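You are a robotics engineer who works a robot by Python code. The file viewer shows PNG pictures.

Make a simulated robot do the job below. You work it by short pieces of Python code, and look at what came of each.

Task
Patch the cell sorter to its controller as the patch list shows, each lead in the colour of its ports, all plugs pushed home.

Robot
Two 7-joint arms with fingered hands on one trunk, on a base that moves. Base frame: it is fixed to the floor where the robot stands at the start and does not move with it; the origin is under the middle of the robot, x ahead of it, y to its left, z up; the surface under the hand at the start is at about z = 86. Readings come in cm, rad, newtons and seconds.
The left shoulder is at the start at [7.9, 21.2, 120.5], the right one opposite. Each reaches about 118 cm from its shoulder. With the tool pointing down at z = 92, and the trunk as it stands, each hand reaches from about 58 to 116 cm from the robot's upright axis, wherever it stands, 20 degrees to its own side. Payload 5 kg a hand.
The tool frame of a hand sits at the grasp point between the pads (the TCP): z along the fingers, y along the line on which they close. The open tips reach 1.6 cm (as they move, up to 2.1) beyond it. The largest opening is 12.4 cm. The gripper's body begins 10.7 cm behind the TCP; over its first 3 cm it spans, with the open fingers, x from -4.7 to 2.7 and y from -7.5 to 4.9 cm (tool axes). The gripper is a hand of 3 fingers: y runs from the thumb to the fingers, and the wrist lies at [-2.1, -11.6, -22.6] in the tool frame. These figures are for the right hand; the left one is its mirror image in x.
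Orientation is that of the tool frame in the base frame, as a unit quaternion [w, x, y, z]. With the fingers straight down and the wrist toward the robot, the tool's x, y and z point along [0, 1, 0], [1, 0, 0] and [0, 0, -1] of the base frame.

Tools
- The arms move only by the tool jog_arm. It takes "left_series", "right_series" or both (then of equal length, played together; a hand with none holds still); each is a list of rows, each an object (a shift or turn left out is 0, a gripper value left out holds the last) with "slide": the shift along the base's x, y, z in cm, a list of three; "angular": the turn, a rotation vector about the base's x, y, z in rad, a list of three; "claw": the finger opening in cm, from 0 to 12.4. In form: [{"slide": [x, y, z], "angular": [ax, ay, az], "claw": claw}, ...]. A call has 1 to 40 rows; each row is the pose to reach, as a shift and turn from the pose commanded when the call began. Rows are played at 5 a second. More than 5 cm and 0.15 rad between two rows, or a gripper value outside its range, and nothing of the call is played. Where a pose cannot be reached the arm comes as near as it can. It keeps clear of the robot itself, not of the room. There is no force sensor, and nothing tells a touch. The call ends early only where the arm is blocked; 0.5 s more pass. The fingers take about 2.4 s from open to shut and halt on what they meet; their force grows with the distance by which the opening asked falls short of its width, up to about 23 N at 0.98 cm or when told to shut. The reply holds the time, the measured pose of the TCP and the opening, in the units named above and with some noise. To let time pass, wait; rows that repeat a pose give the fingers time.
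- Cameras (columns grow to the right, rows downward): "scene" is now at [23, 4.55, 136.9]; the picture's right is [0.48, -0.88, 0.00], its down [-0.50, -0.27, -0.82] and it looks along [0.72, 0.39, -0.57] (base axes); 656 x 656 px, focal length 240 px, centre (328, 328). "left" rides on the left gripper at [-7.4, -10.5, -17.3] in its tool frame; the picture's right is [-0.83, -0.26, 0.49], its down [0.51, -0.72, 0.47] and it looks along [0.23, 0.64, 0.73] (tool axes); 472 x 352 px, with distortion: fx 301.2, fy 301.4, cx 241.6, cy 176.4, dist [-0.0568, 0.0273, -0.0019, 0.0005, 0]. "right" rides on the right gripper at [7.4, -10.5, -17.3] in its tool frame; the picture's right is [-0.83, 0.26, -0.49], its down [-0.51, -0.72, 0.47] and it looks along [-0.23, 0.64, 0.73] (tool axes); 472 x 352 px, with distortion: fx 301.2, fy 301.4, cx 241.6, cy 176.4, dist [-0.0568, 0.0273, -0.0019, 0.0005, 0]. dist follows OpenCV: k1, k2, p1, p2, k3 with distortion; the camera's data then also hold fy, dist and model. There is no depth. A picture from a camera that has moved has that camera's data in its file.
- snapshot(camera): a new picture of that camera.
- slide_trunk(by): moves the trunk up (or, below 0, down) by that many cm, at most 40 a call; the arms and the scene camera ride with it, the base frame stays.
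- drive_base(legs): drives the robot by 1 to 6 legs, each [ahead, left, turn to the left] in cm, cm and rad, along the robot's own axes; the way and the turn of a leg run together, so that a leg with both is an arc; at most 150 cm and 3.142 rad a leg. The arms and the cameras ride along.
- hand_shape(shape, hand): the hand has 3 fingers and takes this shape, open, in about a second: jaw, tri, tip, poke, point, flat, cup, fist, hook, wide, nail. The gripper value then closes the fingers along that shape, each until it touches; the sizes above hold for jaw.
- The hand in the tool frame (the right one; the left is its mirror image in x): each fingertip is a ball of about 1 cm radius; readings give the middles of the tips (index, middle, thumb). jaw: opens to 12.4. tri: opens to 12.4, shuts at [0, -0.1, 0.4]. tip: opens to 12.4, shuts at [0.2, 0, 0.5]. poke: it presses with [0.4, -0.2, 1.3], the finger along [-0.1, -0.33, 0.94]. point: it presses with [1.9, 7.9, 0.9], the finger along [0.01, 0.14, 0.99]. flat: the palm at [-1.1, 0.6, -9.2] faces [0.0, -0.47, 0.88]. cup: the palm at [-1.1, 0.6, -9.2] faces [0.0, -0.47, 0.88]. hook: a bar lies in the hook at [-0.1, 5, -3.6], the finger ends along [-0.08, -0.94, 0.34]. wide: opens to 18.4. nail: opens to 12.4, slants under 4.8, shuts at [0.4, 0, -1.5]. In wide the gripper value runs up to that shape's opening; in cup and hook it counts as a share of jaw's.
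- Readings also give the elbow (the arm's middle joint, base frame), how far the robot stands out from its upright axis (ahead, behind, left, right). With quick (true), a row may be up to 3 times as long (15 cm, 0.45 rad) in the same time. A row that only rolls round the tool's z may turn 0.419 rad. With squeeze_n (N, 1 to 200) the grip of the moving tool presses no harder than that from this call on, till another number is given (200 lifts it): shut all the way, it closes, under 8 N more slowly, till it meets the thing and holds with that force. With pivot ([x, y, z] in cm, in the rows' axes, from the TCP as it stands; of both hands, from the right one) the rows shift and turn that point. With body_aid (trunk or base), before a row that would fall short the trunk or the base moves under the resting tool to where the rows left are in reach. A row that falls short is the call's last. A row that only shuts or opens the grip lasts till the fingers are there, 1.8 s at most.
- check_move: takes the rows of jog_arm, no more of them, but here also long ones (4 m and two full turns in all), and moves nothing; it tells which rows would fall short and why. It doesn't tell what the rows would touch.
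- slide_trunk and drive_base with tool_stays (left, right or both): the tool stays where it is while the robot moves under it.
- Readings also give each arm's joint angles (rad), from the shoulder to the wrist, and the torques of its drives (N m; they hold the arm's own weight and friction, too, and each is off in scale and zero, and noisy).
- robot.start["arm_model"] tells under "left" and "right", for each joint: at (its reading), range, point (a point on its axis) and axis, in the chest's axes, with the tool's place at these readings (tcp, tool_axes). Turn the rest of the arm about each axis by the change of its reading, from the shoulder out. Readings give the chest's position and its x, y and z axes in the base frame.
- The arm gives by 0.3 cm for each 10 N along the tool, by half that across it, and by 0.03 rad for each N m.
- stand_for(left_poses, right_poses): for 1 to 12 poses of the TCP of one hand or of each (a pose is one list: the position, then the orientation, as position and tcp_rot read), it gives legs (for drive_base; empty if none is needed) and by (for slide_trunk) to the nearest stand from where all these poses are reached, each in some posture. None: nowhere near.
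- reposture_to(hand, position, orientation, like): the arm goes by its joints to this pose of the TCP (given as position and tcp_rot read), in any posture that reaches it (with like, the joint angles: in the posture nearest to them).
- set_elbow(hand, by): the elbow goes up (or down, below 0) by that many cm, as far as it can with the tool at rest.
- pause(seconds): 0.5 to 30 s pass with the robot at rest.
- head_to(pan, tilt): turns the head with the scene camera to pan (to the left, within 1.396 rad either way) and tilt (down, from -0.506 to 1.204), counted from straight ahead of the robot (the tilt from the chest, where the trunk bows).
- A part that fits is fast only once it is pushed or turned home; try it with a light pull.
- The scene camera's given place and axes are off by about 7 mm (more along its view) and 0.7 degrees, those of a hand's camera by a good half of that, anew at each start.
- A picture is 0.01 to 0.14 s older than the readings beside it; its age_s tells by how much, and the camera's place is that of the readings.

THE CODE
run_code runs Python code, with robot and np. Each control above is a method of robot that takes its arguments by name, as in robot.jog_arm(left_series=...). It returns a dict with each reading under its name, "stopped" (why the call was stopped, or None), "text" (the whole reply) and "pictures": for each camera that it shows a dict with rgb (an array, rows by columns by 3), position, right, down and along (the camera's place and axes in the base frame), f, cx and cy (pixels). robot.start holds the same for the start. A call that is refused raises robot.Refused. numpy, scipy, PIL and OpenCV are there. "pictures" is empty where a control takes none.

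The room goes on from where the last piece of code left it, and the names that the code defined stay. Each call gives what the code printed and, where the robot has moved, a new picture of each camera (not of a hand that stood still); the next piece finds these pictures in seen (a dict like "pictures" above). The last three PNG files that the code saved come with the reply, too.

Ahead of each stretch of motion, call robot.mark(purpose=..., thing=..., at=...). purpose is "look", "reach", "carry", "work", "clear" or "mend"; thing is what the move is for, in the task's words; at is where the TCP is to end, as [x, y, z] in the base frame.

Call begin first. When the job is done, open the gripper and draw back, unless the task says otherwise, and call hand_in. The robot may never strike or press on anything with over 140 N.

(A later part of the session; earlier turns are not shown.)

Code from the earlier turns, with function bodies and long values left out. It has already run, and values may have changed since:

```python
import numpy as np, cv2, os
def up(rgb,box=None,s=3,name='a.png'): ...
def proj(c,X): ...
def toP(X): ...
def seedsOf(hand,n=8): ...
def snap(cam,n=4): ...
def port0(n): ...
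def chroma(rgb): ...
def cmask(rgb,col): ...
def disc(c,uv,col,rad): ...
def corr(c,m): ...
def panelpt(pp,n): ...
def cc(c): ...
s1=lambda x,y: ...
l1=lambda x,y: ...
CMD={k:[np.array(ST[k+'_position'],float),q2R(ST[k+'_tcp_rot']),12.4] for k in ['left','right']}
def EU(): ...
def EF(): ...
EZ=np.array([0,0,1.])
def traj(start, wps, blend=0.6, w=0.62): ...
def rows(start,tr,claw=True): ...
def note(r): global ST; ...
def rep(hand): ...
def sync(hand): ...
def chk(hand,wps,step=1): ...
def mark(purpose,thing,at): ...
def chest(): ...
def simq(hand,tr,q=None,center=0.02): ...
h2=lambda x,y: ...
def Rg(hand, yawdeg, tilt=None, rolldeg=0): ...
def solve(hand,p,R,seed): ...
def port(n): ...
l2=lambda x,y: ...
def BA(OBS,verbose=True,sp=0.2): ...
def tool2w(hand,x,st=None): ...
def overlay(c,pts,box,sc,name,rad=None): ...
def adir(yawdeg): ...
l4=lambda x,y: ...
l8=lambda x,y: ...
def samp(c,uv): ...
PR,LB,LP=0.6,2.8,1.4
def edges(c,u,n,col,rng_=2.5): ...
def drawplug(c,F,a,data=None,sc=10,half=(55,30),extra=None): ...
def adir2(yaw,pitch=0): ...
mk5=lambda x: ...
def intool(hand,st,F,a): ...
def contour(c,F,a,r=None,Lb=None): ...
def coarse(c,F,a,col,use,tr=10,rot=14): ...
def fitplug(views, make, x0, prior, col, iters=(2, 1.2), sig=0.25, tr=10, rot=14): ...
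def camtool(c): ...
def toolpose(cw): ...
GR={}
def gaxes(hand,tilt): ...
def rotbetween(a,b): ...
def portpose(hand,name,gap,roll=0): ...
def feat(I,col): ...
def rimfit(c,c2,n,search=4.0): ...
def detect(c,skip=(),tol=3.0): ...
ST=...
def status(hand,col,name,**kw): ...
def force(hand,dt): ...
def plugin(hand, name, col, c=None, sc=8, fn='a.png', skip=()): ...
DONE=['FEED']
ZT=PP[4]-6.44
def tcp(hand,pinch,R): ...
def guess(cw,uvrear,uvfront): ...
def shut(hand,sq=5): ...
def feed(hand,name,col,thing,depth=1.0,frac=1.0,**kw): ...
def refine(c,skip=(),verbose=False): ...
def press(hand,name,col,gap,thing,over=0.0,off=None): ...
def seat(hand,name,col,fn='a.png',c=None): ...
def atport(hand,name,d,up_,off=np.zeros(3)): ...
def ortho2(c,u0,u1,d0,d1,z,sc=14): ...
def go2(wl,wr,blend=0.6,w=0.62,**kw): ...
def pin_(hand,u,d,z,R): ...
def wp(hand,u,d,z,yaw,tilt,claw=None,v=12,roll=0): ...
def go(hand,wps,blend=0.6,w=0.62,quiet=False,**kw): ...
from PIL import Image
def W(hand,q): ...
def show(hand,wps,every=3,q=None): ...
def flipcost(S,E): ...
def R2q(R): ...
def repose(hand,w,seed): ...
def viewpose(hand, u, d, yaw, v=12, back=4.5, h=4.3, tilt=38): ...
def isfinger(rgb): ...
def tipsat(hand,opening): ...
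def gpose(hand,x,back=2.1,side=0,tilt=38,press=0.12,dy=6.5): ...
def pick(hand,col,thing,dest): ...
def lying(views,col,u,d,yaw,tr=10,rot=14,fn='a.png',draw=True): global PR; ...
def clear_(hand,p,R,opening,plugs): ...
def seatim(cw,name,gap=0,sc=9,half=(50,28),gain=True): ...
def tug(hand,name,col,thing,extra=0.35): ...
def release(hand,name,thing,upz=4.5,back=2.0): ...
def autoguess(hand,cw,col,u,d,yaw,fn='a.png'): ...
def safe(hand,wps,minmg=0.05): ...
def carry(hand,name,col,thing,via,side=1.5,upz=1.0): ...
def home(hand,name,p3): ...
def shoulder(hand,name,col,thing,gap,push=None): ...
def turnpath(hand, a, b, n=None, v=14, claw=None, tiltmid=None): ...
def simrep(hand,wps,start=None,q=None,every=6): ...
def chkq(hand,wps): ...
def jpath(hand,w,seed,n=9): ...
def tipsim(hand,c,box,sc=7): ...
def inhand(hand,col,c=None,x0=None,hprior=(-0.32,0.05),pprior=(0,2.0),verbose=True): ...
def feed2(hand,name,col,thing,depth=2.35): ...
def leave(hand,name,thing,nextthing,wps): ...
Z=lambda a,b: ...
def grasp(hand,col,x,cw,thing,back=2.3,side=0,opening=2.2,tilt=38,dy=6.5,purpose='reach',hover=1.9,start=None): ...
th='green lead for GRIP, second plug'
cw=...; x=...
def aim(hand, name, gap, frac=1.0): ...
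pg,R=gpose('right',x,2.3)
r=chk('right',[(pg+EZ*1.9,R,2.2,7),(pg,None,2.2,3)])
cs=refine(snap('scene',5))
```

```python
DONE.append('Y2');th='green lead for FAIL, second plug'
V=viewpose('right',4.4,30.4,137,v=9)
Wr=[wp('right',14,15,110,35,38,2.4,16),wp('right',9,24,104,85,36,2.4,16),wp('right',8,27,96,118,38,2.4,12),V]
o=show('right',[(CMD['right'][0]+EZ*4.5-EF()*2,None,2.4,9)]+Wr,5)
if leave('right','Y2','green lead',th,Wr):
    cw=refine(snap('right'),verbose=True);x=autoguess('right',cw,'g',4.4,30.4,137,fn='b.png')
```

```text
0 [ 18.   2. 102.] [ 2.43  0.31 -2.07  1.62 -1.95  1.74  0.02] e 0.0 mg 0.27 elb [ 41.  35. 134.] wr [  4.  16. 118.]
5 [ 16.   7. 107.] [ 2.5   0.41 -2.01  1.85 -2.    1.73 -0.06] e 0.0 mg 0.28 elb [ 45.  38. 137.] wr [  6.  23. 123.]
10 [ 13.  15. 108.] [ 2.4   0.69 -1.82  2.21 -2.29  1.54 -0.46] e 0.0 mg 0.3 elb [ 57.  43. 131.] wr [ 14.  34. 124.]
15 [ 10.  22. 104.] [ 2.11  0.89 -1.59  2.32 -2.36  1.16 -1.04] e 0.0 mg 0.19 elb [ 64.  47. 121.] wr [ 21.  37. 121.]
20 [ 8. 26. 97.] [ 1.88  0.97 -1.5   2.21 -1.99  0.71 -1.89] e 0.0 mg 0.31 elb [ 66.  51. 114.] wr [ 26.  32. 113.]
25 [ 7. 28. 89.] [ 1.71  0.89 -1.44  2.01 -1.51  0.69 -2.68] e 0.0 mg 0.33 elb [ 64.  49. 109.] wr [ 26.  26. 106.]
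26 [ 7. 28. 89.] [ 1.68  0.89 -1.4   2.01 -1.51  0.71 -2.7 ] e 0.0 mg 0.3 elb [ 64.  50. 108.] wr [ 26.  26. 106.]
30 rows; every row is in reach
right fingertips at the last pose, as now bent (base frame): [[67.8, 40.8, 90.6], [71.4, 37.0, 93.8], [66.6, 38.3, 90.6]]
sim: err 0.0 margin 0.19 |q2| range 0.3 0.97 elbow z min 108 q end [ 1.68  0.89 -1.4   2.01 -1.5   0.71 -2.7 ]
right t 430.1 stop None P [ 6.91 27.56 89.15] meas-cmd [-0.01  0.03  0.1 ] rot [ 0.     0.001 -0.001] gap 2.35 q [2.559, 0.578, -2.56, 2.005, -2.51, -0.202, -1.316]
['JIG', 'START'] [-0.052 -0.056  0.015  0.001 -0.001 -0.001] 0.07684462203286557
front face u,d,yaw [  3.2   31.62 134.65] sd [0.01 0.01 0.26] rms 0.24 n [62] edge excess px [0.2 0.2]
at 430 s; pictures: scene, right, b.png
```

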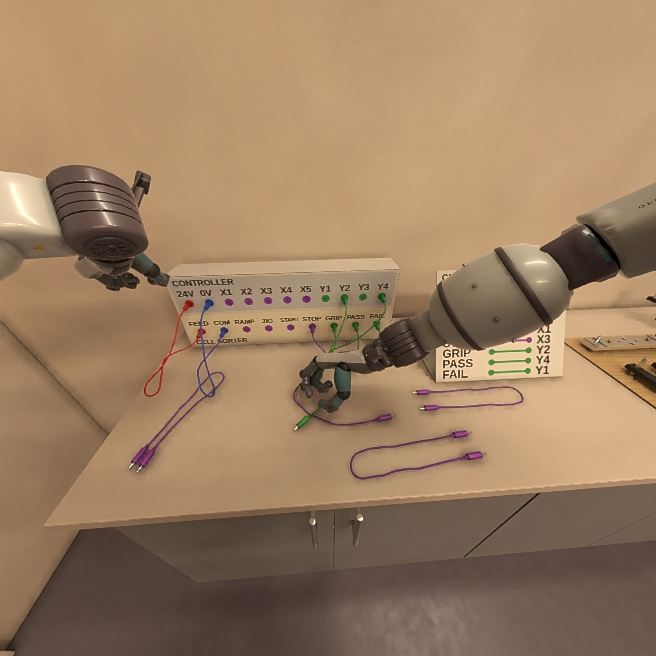

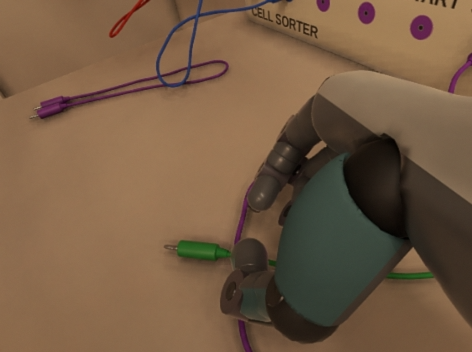

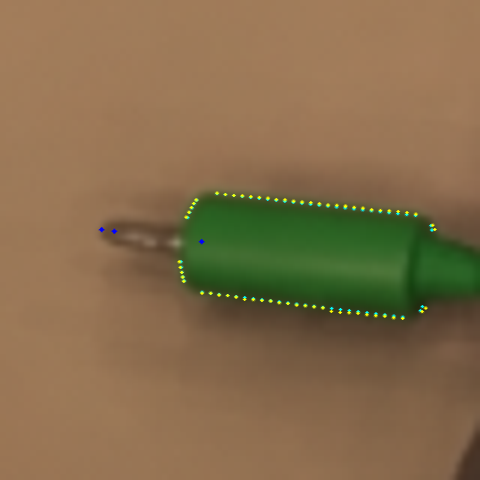

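```python
def portpose(hand,name,gap,roll=0):
    g=GR[hand];A,Y,U=gaxes(hand,g['tilt']);yw=np.radians(-7);a=A*np.cos(yw)+Y*np.sin(yw)
    R=Rg(hand,0,g['tilt'],roll);R=rotbetween(R@a,EF())@R;piv=g['F']-g['a']*g['x'][0]
    return port(name)-EF()*(gap+LP+g['x'][0])-R@piv,R
pg,R=gpose('right',x,2.3);r=chk('right',[(pg+EZ*1.9,R,2.2,7),(pg,None,2.2,3)])
if 'every row' in r['text'] and grasp('right','g',x,cw,th) and pick('right','g',th,'Y1'):
    g=carry('right','Y1','g',th,[wp('right',4,28,97,105,38,0,13),wp('right',4,21,106,58,38,0,14),wp('right',7,13,106.5,15,38,0,12)],side=-1.5,upz=1.0)
```

```text
10 rows; every row is in reach
right fingertips at the last pose, as now bent (base frame): [[65.2, 43.3, 87.0], [67.0, 38.9, 89.2], [62.8, 39.5, 86.9]]
right t 432.0 stop None P [ 4.36 30.43 85.59] meas-cmd [0.13 0.05 0.09] rot [-0.003 -0.001 -0.   ] gap 2.35 q [2.407, 0.632, -2.421, 2.063, -2.505, -0.017, -1.375]
off [0.01 0.04 0.02] dz 0.09 [[0.55, 2.14, -1.46], [-1.26, -0.45, -5.65], [0.35, -2.19, -1.67]]
shut: t 433.6 gap 0.59 [[0.66, 1.07, -1.44], [-1.41, -0.5, -6.24], [0.43, -1.74, -1.68]]
right t 435.0 stop None P [ 4.19 30.48 87.59] meas-cmd [-0.05  0.1  -0.11] rot [-0.001 -0.002  0.001] gap 0.52 q [2.463, 0.625, -2.442, 2.082, -2.484, -0.03, -1.361]
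in hand: ahead,y,up,yaw,pitch [ 2.15  0.09 -0.3  -8.71  0.28] sd [0.02 0.04 0.05 0.92 0.95] rms 0.13 n 24 tips [[0.66, 1.07, -1.44], [0.21, -1.64, -1.7]]
27 rows; every row is in reach
right fingertips at the last pose, as now bent (base frame): [[90.5, 41.3, 102.9], [85.7, 41.9, 105.8], [89.6, 44.0, 103.0]]
sim: err 0.0 margin 0.14 |q2| range 0.2 0.88 elbow z min 112 q end [ 2.43  0.2  -2.08  1.62 -1.88  1.76  0.11]
right t 440.9 stop None P [ 11.51   4.18 101.32] meas-cmd [-0.16  0.03 -0.14] rot [0.    0.001 0.001] gap 0.44 q [2.431, 0.208, -2.063, 1.621, -1.892, 1.766, 0.105]
in hand: ahead,y,up,yaw,pitch [ 2.09  0.02 -0.32 -3.01  0.64] sd [0.02 0.04 0.05 0.85 1.02] rms 0.21 n 23 tips [[0.66, 1.07, -1.44], [0.4, -1.56, -1.68]]
['X5', 'Y1'] [ 0.002  0.095  0.031 -0.001  0.     0.   ] 0.11154686048743656
tip-port u,d,z [0.08 1.21 0.04] axis yaw,pitch [-3.9  0.6] tool(cam)-cmd [-0.14  0.04 -0.03]
at 441 s; pictures: scene, right, a.png
```

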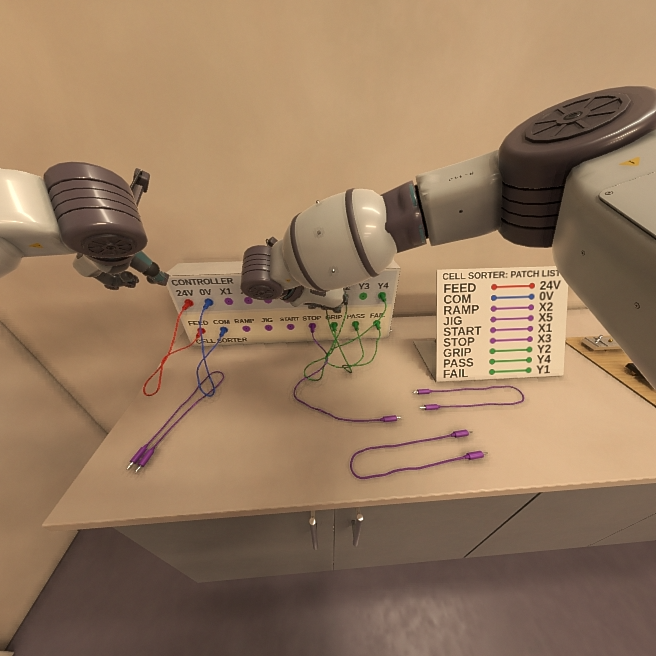

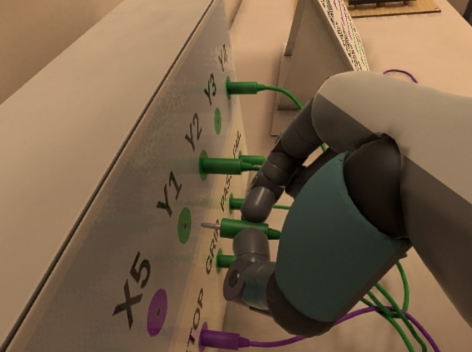

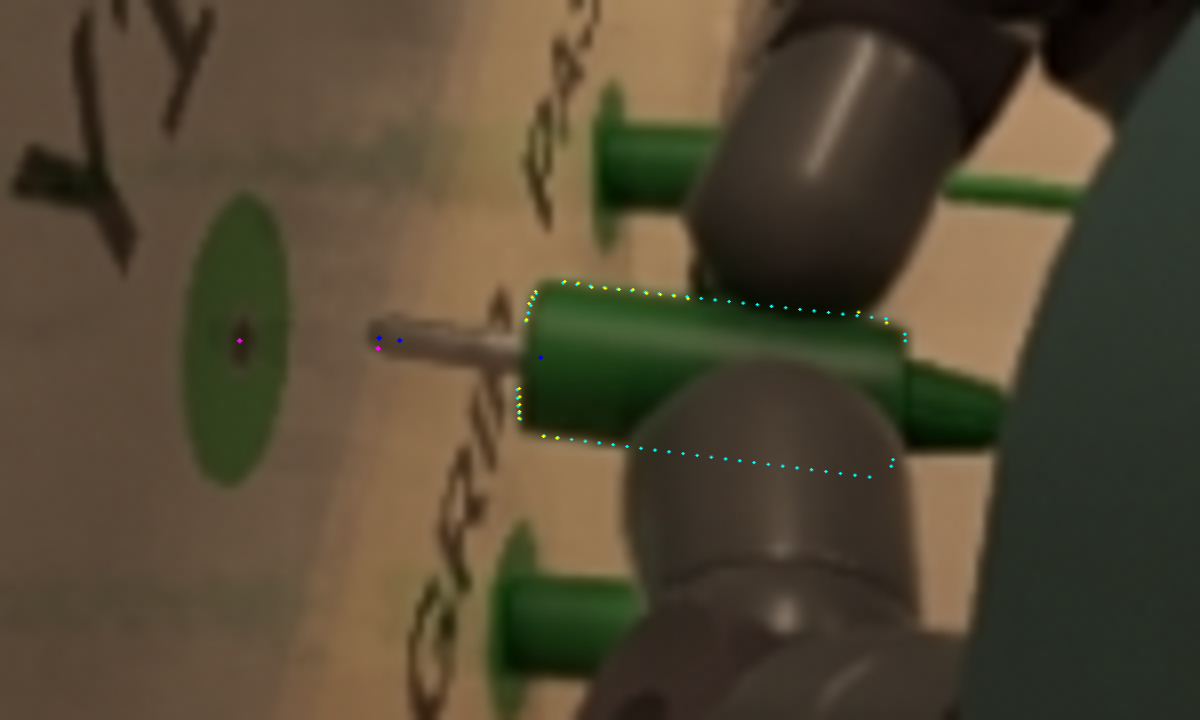

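```python
feed2('right','Y1','g',th,depth=2.42)
```

```text
right t 442.6 stop None P [ 11.69   2.55 101.5 ] meas-cmd [-0.05  0.2   0.05] rot [ 0.004 -0.001  0.001] gap 0.41 q [2.423, 0.201, -2.065, 1.571, -1.901, 1.745, 0.056]
in hand: ahead,y,up,yaw,pitch [ 1.54 -0.05 -0.33  0.79  0.38] sd [0.02 0.03 0.05 0.69 0.99] rms 0.28 n 20 tips [[0.66, 1.07, -1.44], [0.37, -1.51, -1.68]]
entered [ 0.22  0.03 -0.04] force [0.1 4.  0.4]
NOT IN?
at 443 s; pictures: scene, right, b.png
```

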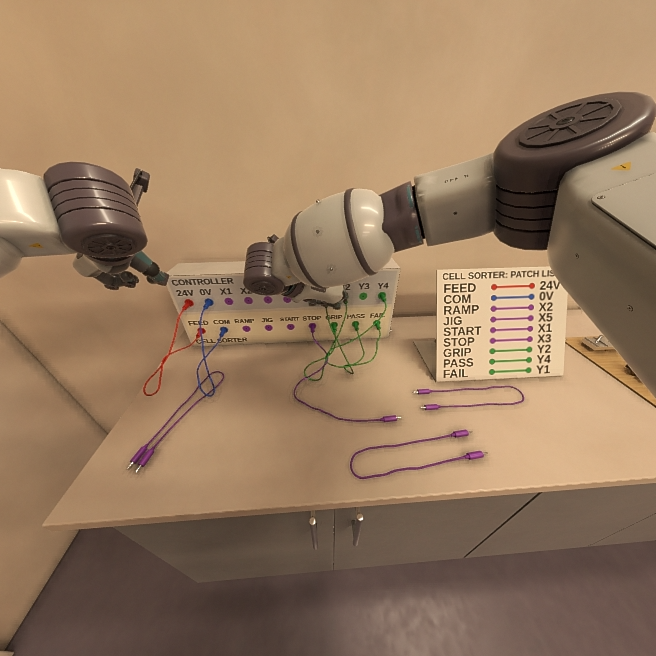

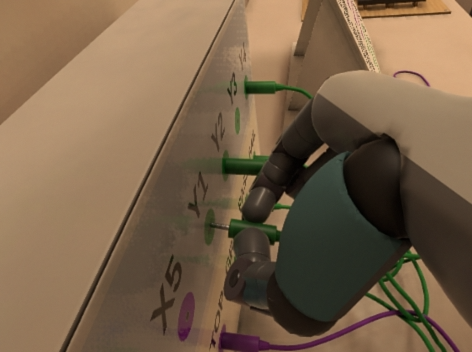

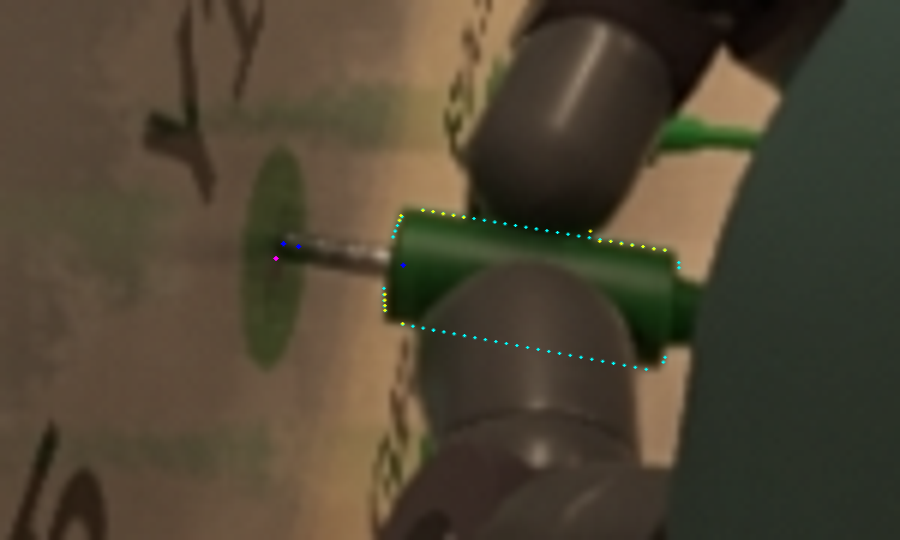

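```python
def fitheld(hand,col,c,yprior,pprior,x0,lat=0.25):
    ct=camtool(c);A,Y,U=gaxes(hand,GR[hand]['tilt']);t=np.array(ST[hand+'_fingertips']);mid=(t[0]+t[2])/2
    def mk(x):
        yw_,pt_=np.radians(x[3:5]);a=(A*np.cos(yw_)+Y*np.sin(yw_))*np.cos(pt_)+U*np.sin(pt_)
        return mid+Y*x[1]+U*x[2]+a*x[0],a
    x0=np.array(x0,float)
    x,sd,data,rms=fitplug([(ct,1)],mk,x0,lambda x:np.array([(x[0]-x0[0])/1,(x[1]-0.05)/lat,(x[2]+0.32)/0.03,(x[3]-yprior[0])/yprior[1],(x[4]-pprior[0])/pprior[1]]),col,tr=4,rot=6)
    return x,sd,rms,mk(x),ct,data
c=snap('right',8);cw=refine(c,skip=('Y1',));pw,Rw=toolpose(cw);ims=[]
for yp,pp,x0 in [((0,10),(0,0.3),[1.54,0,-0.32,0.8,0]),((-7.5,0.3),(10,20),[1.54,0,-0.32,-7.5,14]),((-4,30),(7,30),[1.54,0,-0.32,-4,8])]:
    x_,sd,rms,(F,a),ct,data=fitheld('right','g',c,yp,pp,x0)
    print(x_.round(2),sd.round(2),round(rms,3),data[0][1].sum(),'tip-port',(toP(pw+Rw@(F+a*LP))-toP(port('Y1'))).round(2))
    c2=dict(ct);c2['rgb']=np.clip((c['rgb']/150.)**0.7*235,0,255).astype(np.uint8);ims.append(drawplug(c2,F,a,None,sc=11,half=(50,18)))
Image.fromarray(np.vstack(ims)).save('a.png')
```

```text
[ 1.53 -0.06 -0.32  1.03  0.02] [0.01 0.02 0.03 0.33 0.3 ] 0.254 21 tip-port [ 0.23  0.03 -0.05]
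[ 1.59 -0.06 -0.32 -7.46 12.81] [0.01 0.02 0.03 0.3  0.64] 0.095 16 tip-port [-0.21  0.02  0.61]
[ 1.54 -0.06 -0.32 -3.22  6.44] [0.02 0.02 0.03 2.68 4.07] 0.25 20 tip-port [0.01 0.02 0.28]
at 443 s; pictures: a.png
```

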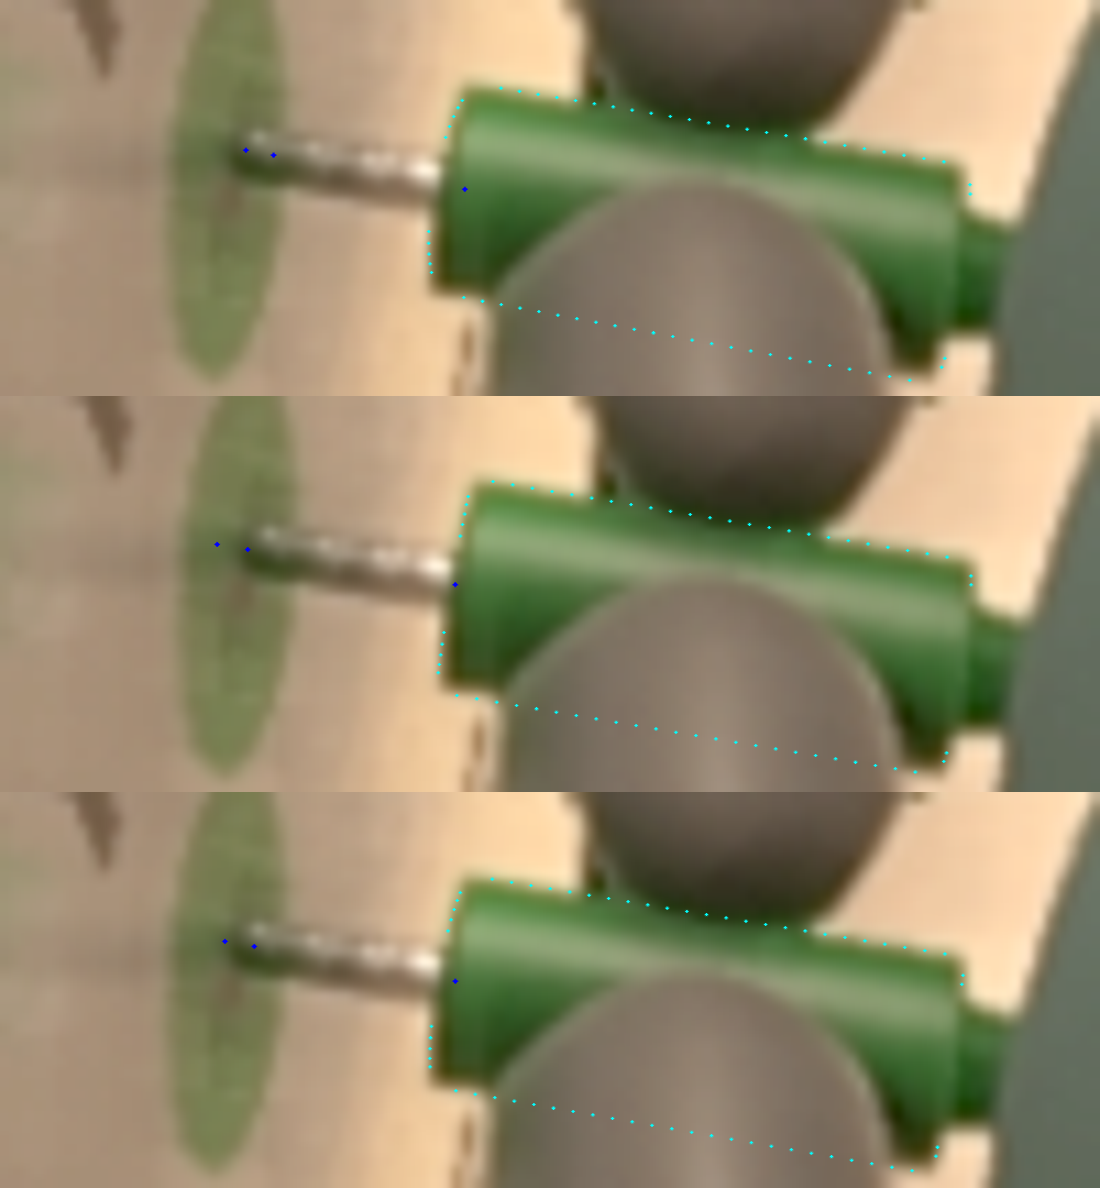

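```python
def inhand(hand,col,c=None,x0=None,verbose=True):
    c=c or snap(hand);x0=np.array(GR[hand].get('x',[2.1,0.08,-0.32,-7,0]) if x0 is None else x0)
    ct=camtool(c);A,Y,U=gaxes(hand,GR[hand]['tilt']);t=np.array(ST[hand+'_fingertips']);mid=(t[0]+t[2])/2
    def mk(x):
        yw_,pt_=np.radians(x[3:5]);a=(A*np.cos(yw_)+Y*np.sin(yw_))*np.cos(pt_)+U*np.sin(pt_)
        return mid+Y*x[1]+U*x[2]+a*x[0],a
    x,sd,data,rms=fitplug([(ct,1)],mk,x0,lambda x:np.array([(x[0]-x0[0])/1,(x[1]-0.05)/0.25,(x[2]+0.32)/0.03,(x[3]+6.8)/0.4,(x[4]-1)/8]),col)
    GR[hand].update(x=x,F=mk(x)[0],a=mk(x)[1],c=c,ct=ct,data=data)
    if verbose: print('in hand: ahead,y,up,yaw,pitch',x.round(2),'sd',sd.round(2),'rms',round(rms,2),'n',data[0][1].sum(),'tips',t[[0,2]].tolist())
    return GR[hand]
def aim(hand,name,gap,frac=1.0):
    # pin tip 'gap' before the port; up to 4 degrees of pitch are left for the socket to straighten in the pinch
    g=GR[hand];x=g['x'];U=gaxes(hand,g['tilt'])[2];dp=-np.radians(np.clip(x[4],-4,4))
    a2=g['a']+dp*(U-(U@g['a'])*g['a']);a2/=np.linalg.norm(a2)
    dR=rotbetween(g['Rw']@a2,EF());R=dR@g['Rw'];piv=g['F']-g['a']*x[0]
    w=np.clip((0.0-gap)/1.0,0,1);tip_t=piv+((1-w)*g['a']+w*a2)*(x[0]+LP)
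    p=port(name)-EF()*gap-R@tip_t
    return g['cmd'][0]+p-g['pw'],dR@g['cmd'][1]
def feed2(hand,name,col,thing,depth=2.42):
    p1,R1_=aim(hand,name,0.55);p15,_=aim(hand,name,0.0);p2,_=aim(hand,name,-0.6);p3,_=aim(hand,name,-depth)
    mark('work',thing+', push the plug home in '+name,p3)
    GR[hand]['tq']=np.array(ST[hand+'_joint torques'])
    go(hand,[(p1,R1_,0,2.5),(p15,None,0,2),(p2,None,0,2)],blend=0.3,w=0.25)
    f=force(hand,np.array(ST[hand+'_joint torques'])-GR[hand]['tq']);c=snap(hand,2);x_old=GR[hand]['x'].copy()
    g=inhand(hand,col,c);cw=refine(c,skip=(name,));pw,Rw=toolpose(cw);tip=pw+Rw@(g['F']+g['a']*LP);e=toP(tip)-toP(port(name));print('entered',e.round(2),'force',f)
    GR[hand]['p3']=p3
    Image.fromarray(drawplug(cw,pw+Rw@g['F'],Rw@g['a'],g['data'][0][2],sc=6,half=(75,45),extra=[port(name)])).save('b.png')
    if e[1]>-0.25 or abs(g['x'][4]-x_old[4])>8 or f[1]>5.8: print('NOT IN?');return False
    return home(hand,name,p3)
p=CMD['right'][0]-EF()*1.2;mark('mend',th+', back off and aim again at Y1',p)
go('right',[(p,None,0,3)],blend=0.2)
GR['right']['x']=np.array([1.57,0,-0.32,-6.8,11]);g=status('right','g','Y1')
```

```text
right t 443.6 stop None P [ 11.66   3.48 101.4 ] meas-cmd [-0.09 -0.07 -0.05] rot [ 0.004 -0.002  0.001] gap 0.37 q [2.428, 0.209, -2.061, 1.606, -1.897, 1.756, 0.079]
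in hand: ahead,y,up,yaw,pitch [ 1.66 -0.04 -0.32 -6.81 16.83] sd [0.01 0.02 0.03 0.4  0.72] rms 0.11 n 18 tips [[0.66, 1.07, -1.44], [0.38, -1.6, -1.6]]
['X5', 'Y1'] [-0.015  0.103  0.005 -0.001 -0.    -0.   ] 0.05797411633497518
tip-port u,d,z [-0.15  1.05  0.78] axis yaw,pitch [ 0.2 16.4] tool(cam)-cmd [-0.12 -0.05 -0.07]
at 444 s; pictures: scene, right, a.png
```

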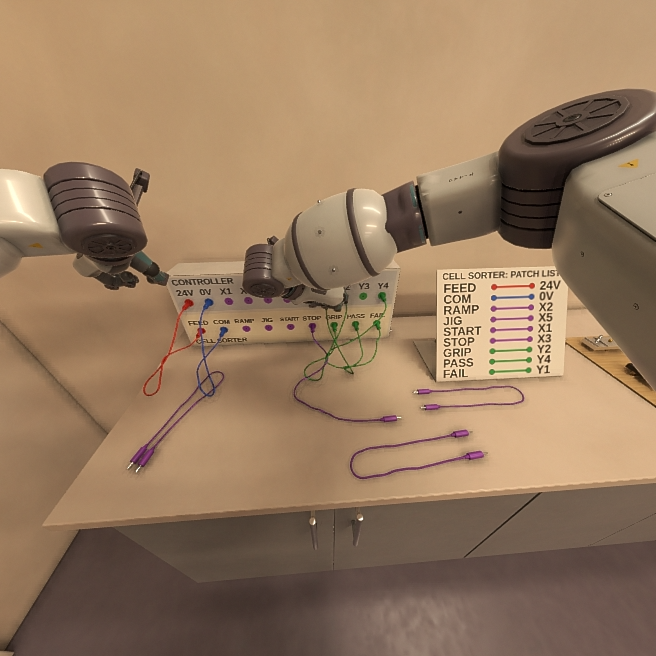

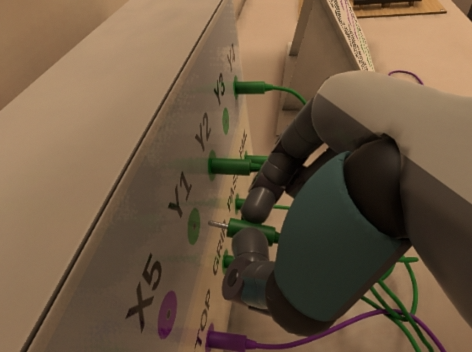

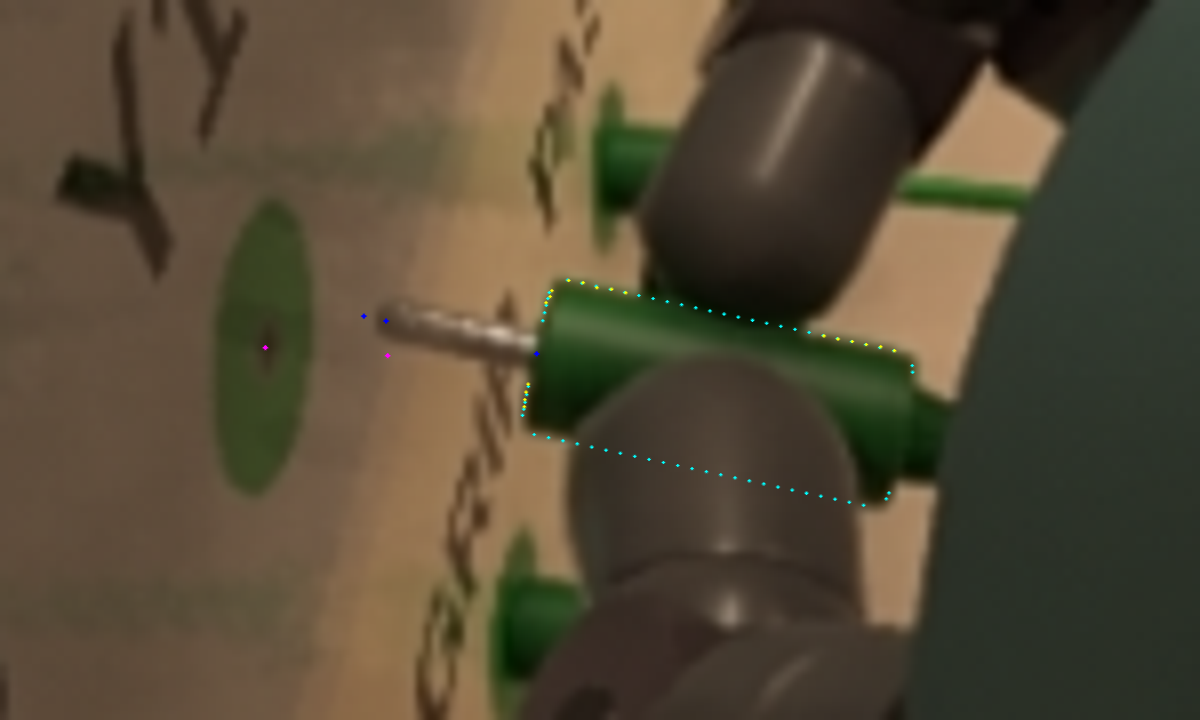

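```python
def status2(hand,col,name,pitch):
    c=snap(hand,6);x_,sd,rms,(F,a),ct,data=fitheld(hand,col,c,(-5,10),(pitch,0.1),GR[hand]['x'])
    g=GR[hand];g.update(x=x_,F=F,a=a,data=data,ct=ct);cw=refine(c,verbose=True);pw,Rw=toolpose(cw)
    tip=pw+Rw@(F+a*LP);e=toP(tip)-toP(port(name));aw=Rw@a
    g.update(pw=pw,Rw=Rw,cw=cw,tip=tip,aw=aw,err=e,cmd=[CMD[hand][0].copy(),CMD[hand][1].copy()])
    print(x_.round(2),'rms',round(rms,2),'tip-port',e.round(2),'axis yaw,pitch',np.degrees([np.arcsin(-aw@EU()),np.arcsin(aw[2])]).round(1))
    Image.fromarray(drawplug(cw,pw+Rw@F,aw,data[0][2],sc=8,half=(75,45),extra=[port(name)-EF()*t for t in (0,max(e[1],0))])).save('a.png');return g
g=status2('right','g','Y1',13.5)
p1,R1=aim('right','Y1',0.7);mark('mend',th+', line it up with Y1',p1)
go('right',[(p1,R1,0,2)],blend=0.2,w=0.25,squeeze_n=200)
g=status('right','g','Y1')
```

```text
['X5', 'Y1'] [-0.015  0.103  0.005 -0.001 -0.    -0.   ] 0.058051987566614116
[ 1.64 -0.04 -0.32 -4.51 13.5 ] rms 0.1 tip-port [-0.03  1.03  0.61] axis yaw,pitch [-2.  13.1]
right t 445.0 stop None P [ 11.82   3.5  101.25] meas-cmd [-0.04  0.01 -0.02] rot [-0.    -0.003 -0.004] gap 0.34 q [2.423, 0.213, -2.035, 1.538, -1.81, 1.761, -0.099]
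in hand: ahead,y,up,yaw,pitch [ 1.68 -0.02 -0.32 -6.77 18.39] sd [0.02 0.05 0.03 0.4  3.36] rms 0.08 n 8 tips [[0.54, 0.97, -1.42], [0.45, -1.5, -1.6]]
['X5'] [-0.036  0.104 -0.051 -0.001 -0.    -0.   ] 0.02962881951879126
tip-port u,d,z [-0.1   0.79  0.41] axis yaw,pitch [2.  8.7] tool(cam)-cmd [-0.13  0.04  0.09]
at 445 s; pictures: scene, right, a.png
```

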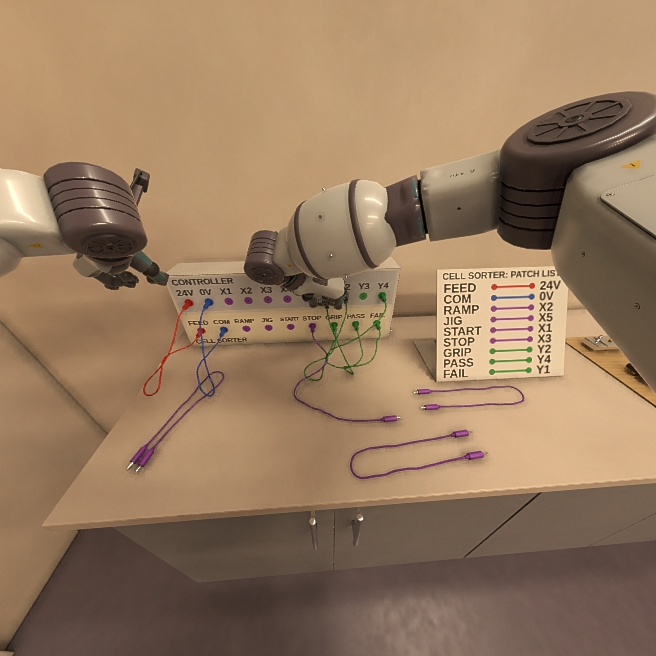

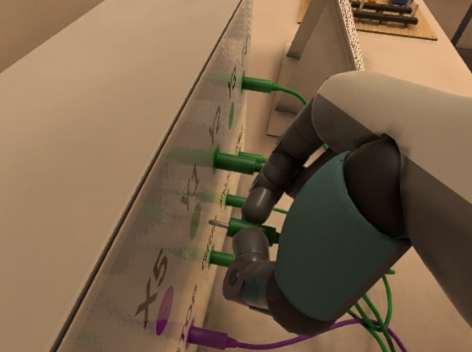

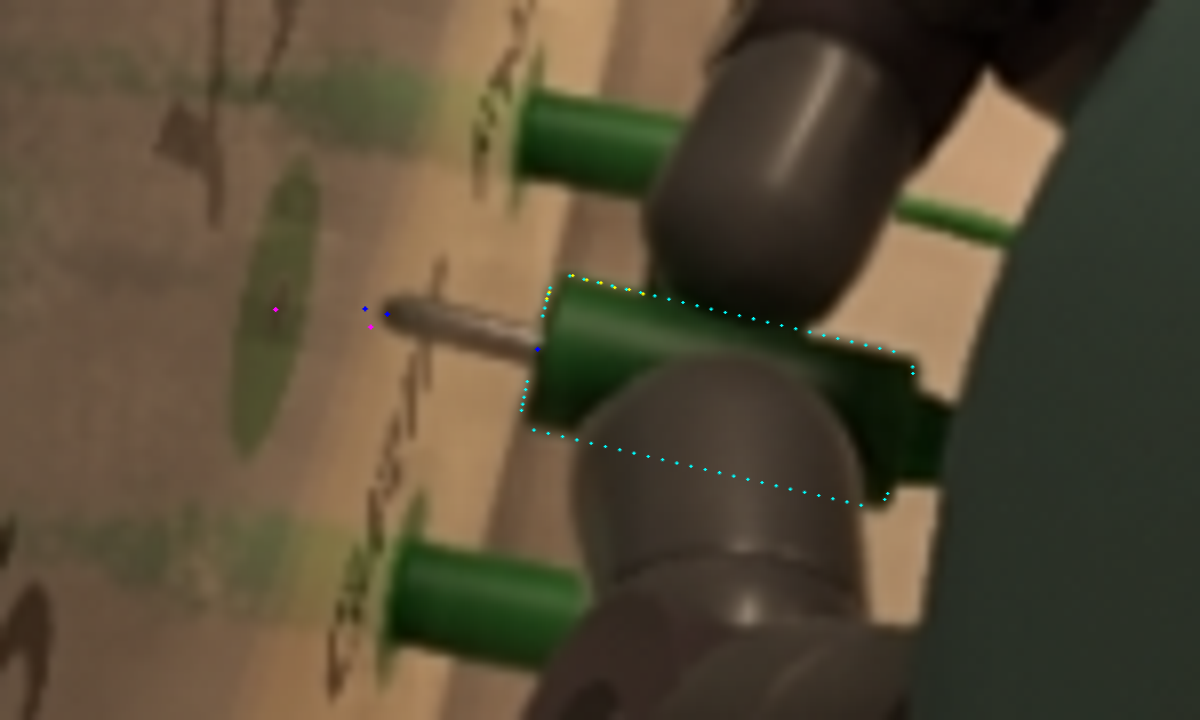

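```python
c=snap('right',16);im=np.clip((c['rgb']/130.)**0.6*235,0,255).astype(np.uint8);up(im,(200,205,290,255),13,'a.png')
cs=refine(snap('scene',8));uv=proj(cs,port('Y1')-EF()*2.5)[0];print(uv);u0,v0=uv.astype(int)
im=np.clip((cs['rgb']/150.)**0.6*235,0,255).astype(np.uint8);up(im,(u0-30,v0-22,u0+30,v0+28),16,'b.png')
```

```text
[325.637 301.205]
at 445 s; pictures: a.png, b.png
```

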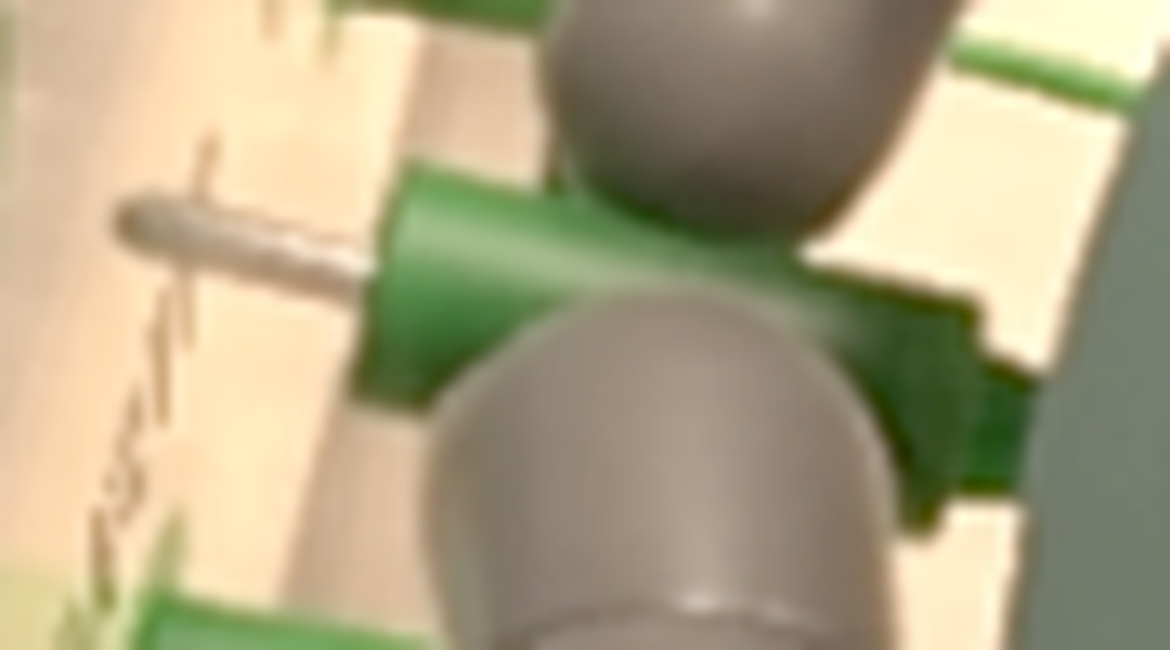

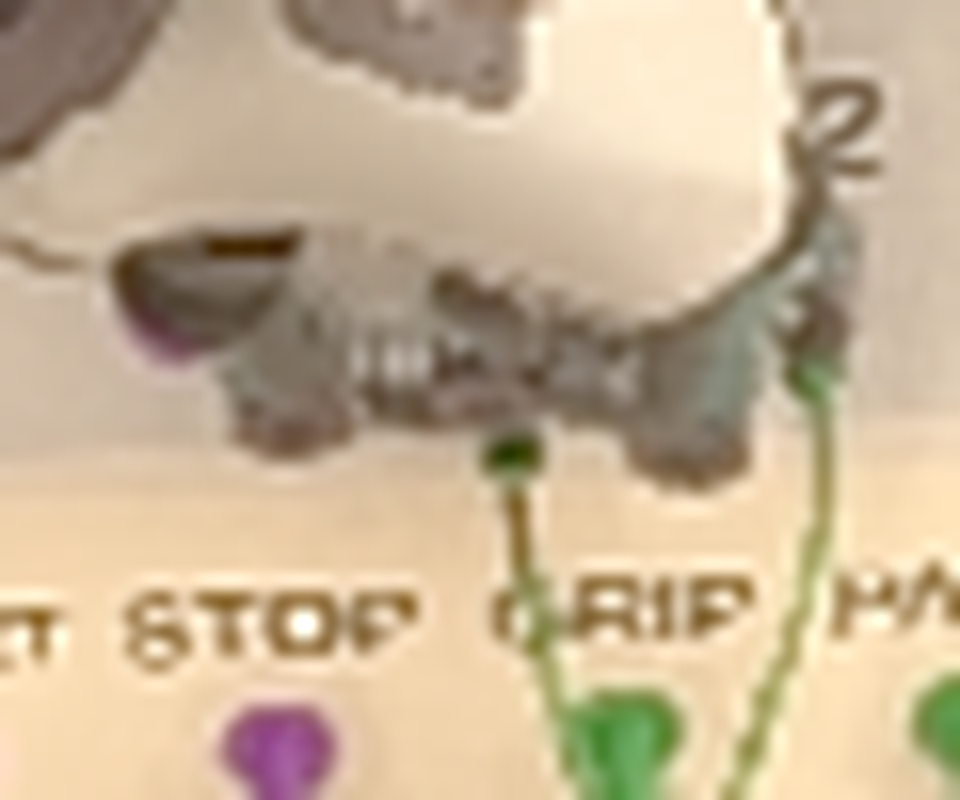

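```python
def edges(c,u,n,col,rng_=2.5):
    ss=np.arange(-rng_-2.5,rng_+2.5+.01,0.1);I=samp(c,u[:,None]+ss[None,:,None]*n[:,None]);out=np.full(len(u),np.nan)
    M=cmask(np.clip(I,0,255),col)
    for i in range(len(u)):
        ks=[k for k in range(25,len(ss)-26) if M[i,k] and not M[i,k+1]]
        if not ks: continue
        k=min(ks,key=lambda k:abs(ss[k]));ci,co=I[i,k-20],I[i,k+22]
        if not M[i,k-18] or M[i,k+22] or isfinger(np.clip(co,0,255)) or np.linalg.norm(ci-co)<35: continue
        g=np.gradient(I[i]@(co-ci));seg=g[k-12:k+13];j=np.argmax(seg)+k-12
        lo,hi=max(0,j-12),j+13;wg=np.clip(g[lo:hi]-0.3*g[j],0,None);out[i]=(wg*ss[lo:hi]).sum()/wg.sum()
    return out
g=status2('right','g','Y1',16.5)
ct=g['ct'];print('tip px',proj(ct,g['F']+g['a']*(LP-0.18))[0],'seen',(200+138/13-0.5,205+222/13-0.5))
```

```text
['X5'] [-0.036  0.103 -0.05  -0.001 -0.    -0.   ] 0.029295968351391366
[ 1.69 -0.03 -0.32 -4.85 16.5 ] rms 0.09 tip-port [-0.01  0.76  0.31] axis yaw,pitch [0.2 6.8]
tip px [208.888 221.461] seen (210.1153846153846, 221.57692307692307)
at 445 s; pictures: a.png
```

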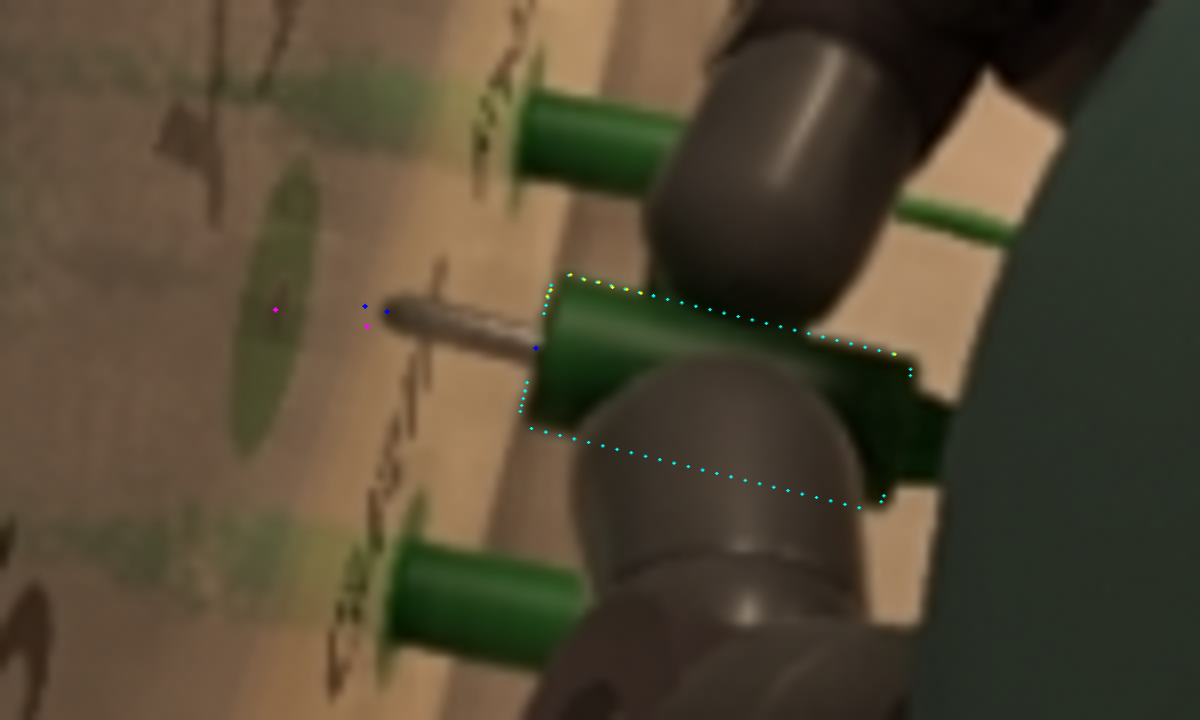

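```python
g=status2('right','g','Y1',15.5)
feed2('right','Y1','g',th,depth=2.1)
```

```text
['X5'] [-0.036  0.103 -0.05  -0.001 -0.    -0.   ] 0.029328680607420665
[ 1.68 -0.03 -0.32 -4.19 15.5 ] rms 0.1 tip-port [0.03 0.77 0.25] axis yaw,pitch [-0.4  5.8]
right t 446.6 stop None P [ 11.83   2.51 101.27] meas-cmd [-0.03  0.34  0.03] rot [ 0.005  0.002 -0.   ] gap 0.26 q [2.414, 0.204, -2.03, 1.487, -1.796, 1.754, -0.166]
in hand: ahead,y,up,yaw,pitch [ 1.31 -0.09 -0.32 -6.75 13.25] sd [0.02 0.02 0.03 0.4  0.96] rms 0.06 n 7 tips [[0.83, 1.12, -1.28], [0.27, -1.36, -1.68]]
entered [ 0.09 -0.02 -0.02] force [-0.9  7.3  0. ]
NOT IN?
at 447 s; pictures: scene, right, a.png, b.png
```

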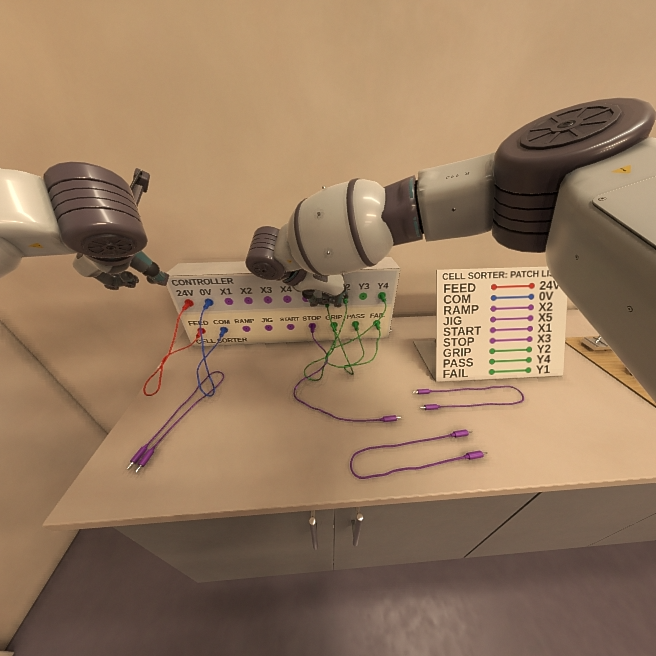

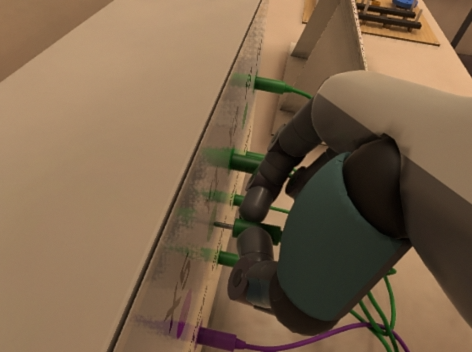

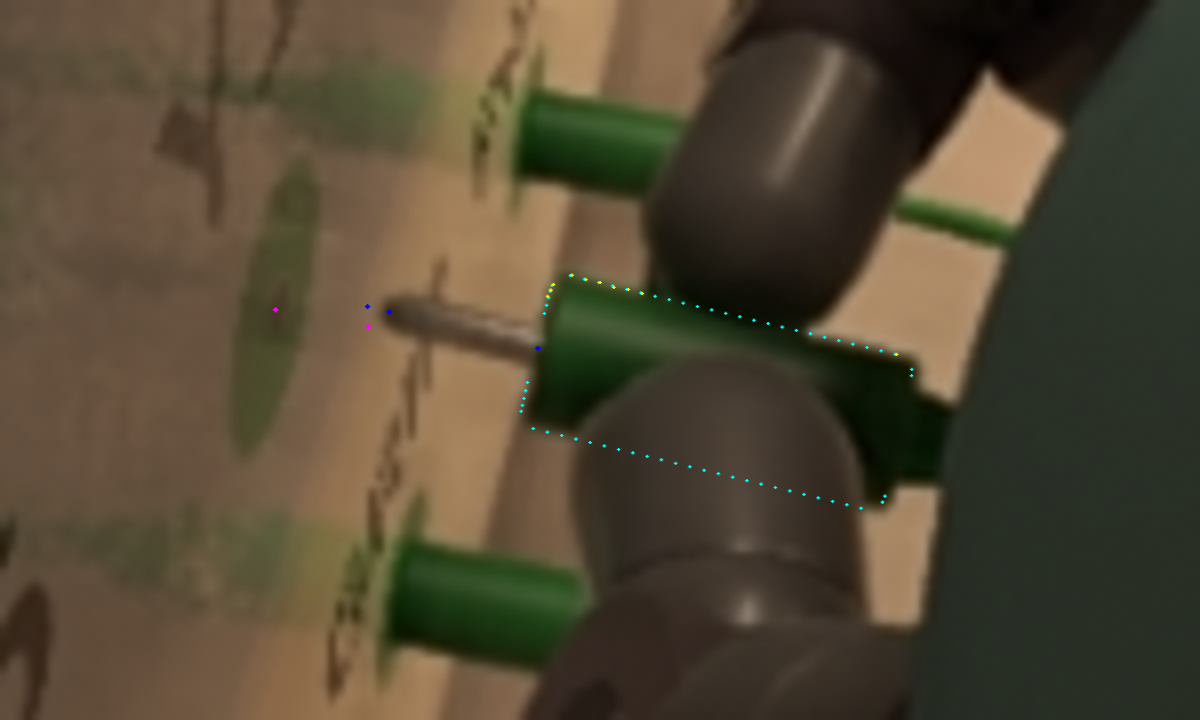

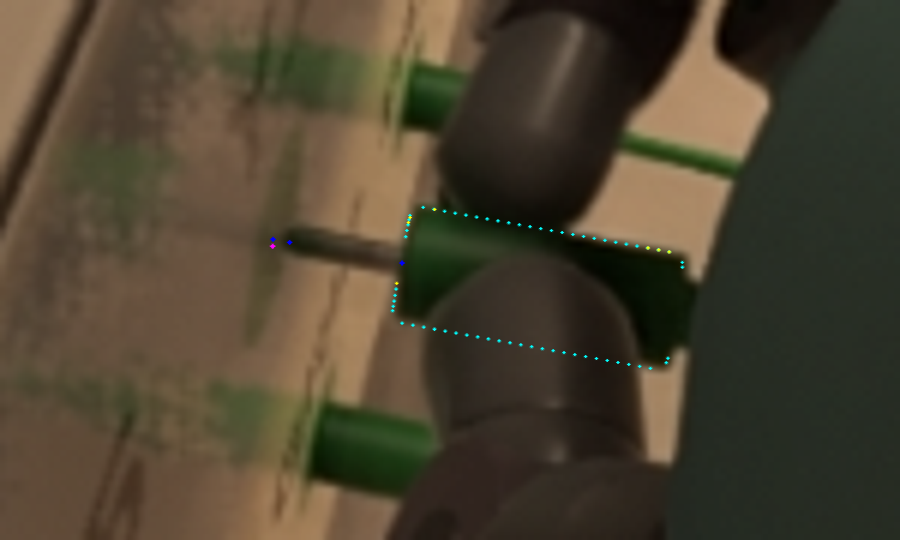

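```python
p=CMD['right'][0]-EF()*1.4;mark('mend',th+', back off and aim again at Y1',p)
go('right',[(p,None,0,3)],blend=0.2)
c=snap('right',16);im=np.clip((c['rgb']/130.)**0.6*235,0,255).astype(np.uint8);up(im,(200,205,290,255),13,'b.png')
for pt in (4,8,12,16):
    x_,sd,rms,(F,a),ct,data=fitheld('right','g',c,(-5,10),(pt,0.1),GR['right']['x'])
    print(x_.round(2),round(rms,3),data[0][1].sum(),'tip in zoom',((proj(ct,F+a*LP)[0]+0.5-[200,205])*13).round(0))
```

```text
right t 448.0 stop None P [ 11.74   3.63 101.28] meas-cmd [-0.11  0.06  0.04] rot [ 0.005  0.002 -0.   ] gap 0.26 q [2.414, 0.209, -2.037, 1.524, -1.789, 1.754, -0.134]
[ 1.36 -0.15 -0.32  9.86  4.  ] 0.189 9 tip in zoom [186. 178.]
[ 1.36 -0.13 -0.32  6.36  8.  ] 0.264 8 tip in zoom [170. 179.]
[ 1.37 -0.13 -0.32  4.38 12.  ] 0.178 8 tip in zoom [158. 174.]
[ 1.39 -0.16 -0.32  3.4  16.  ] 0.112 11 tip in zoom [150. 164.]
at 448 s; pictures: scene, right, b.png
```

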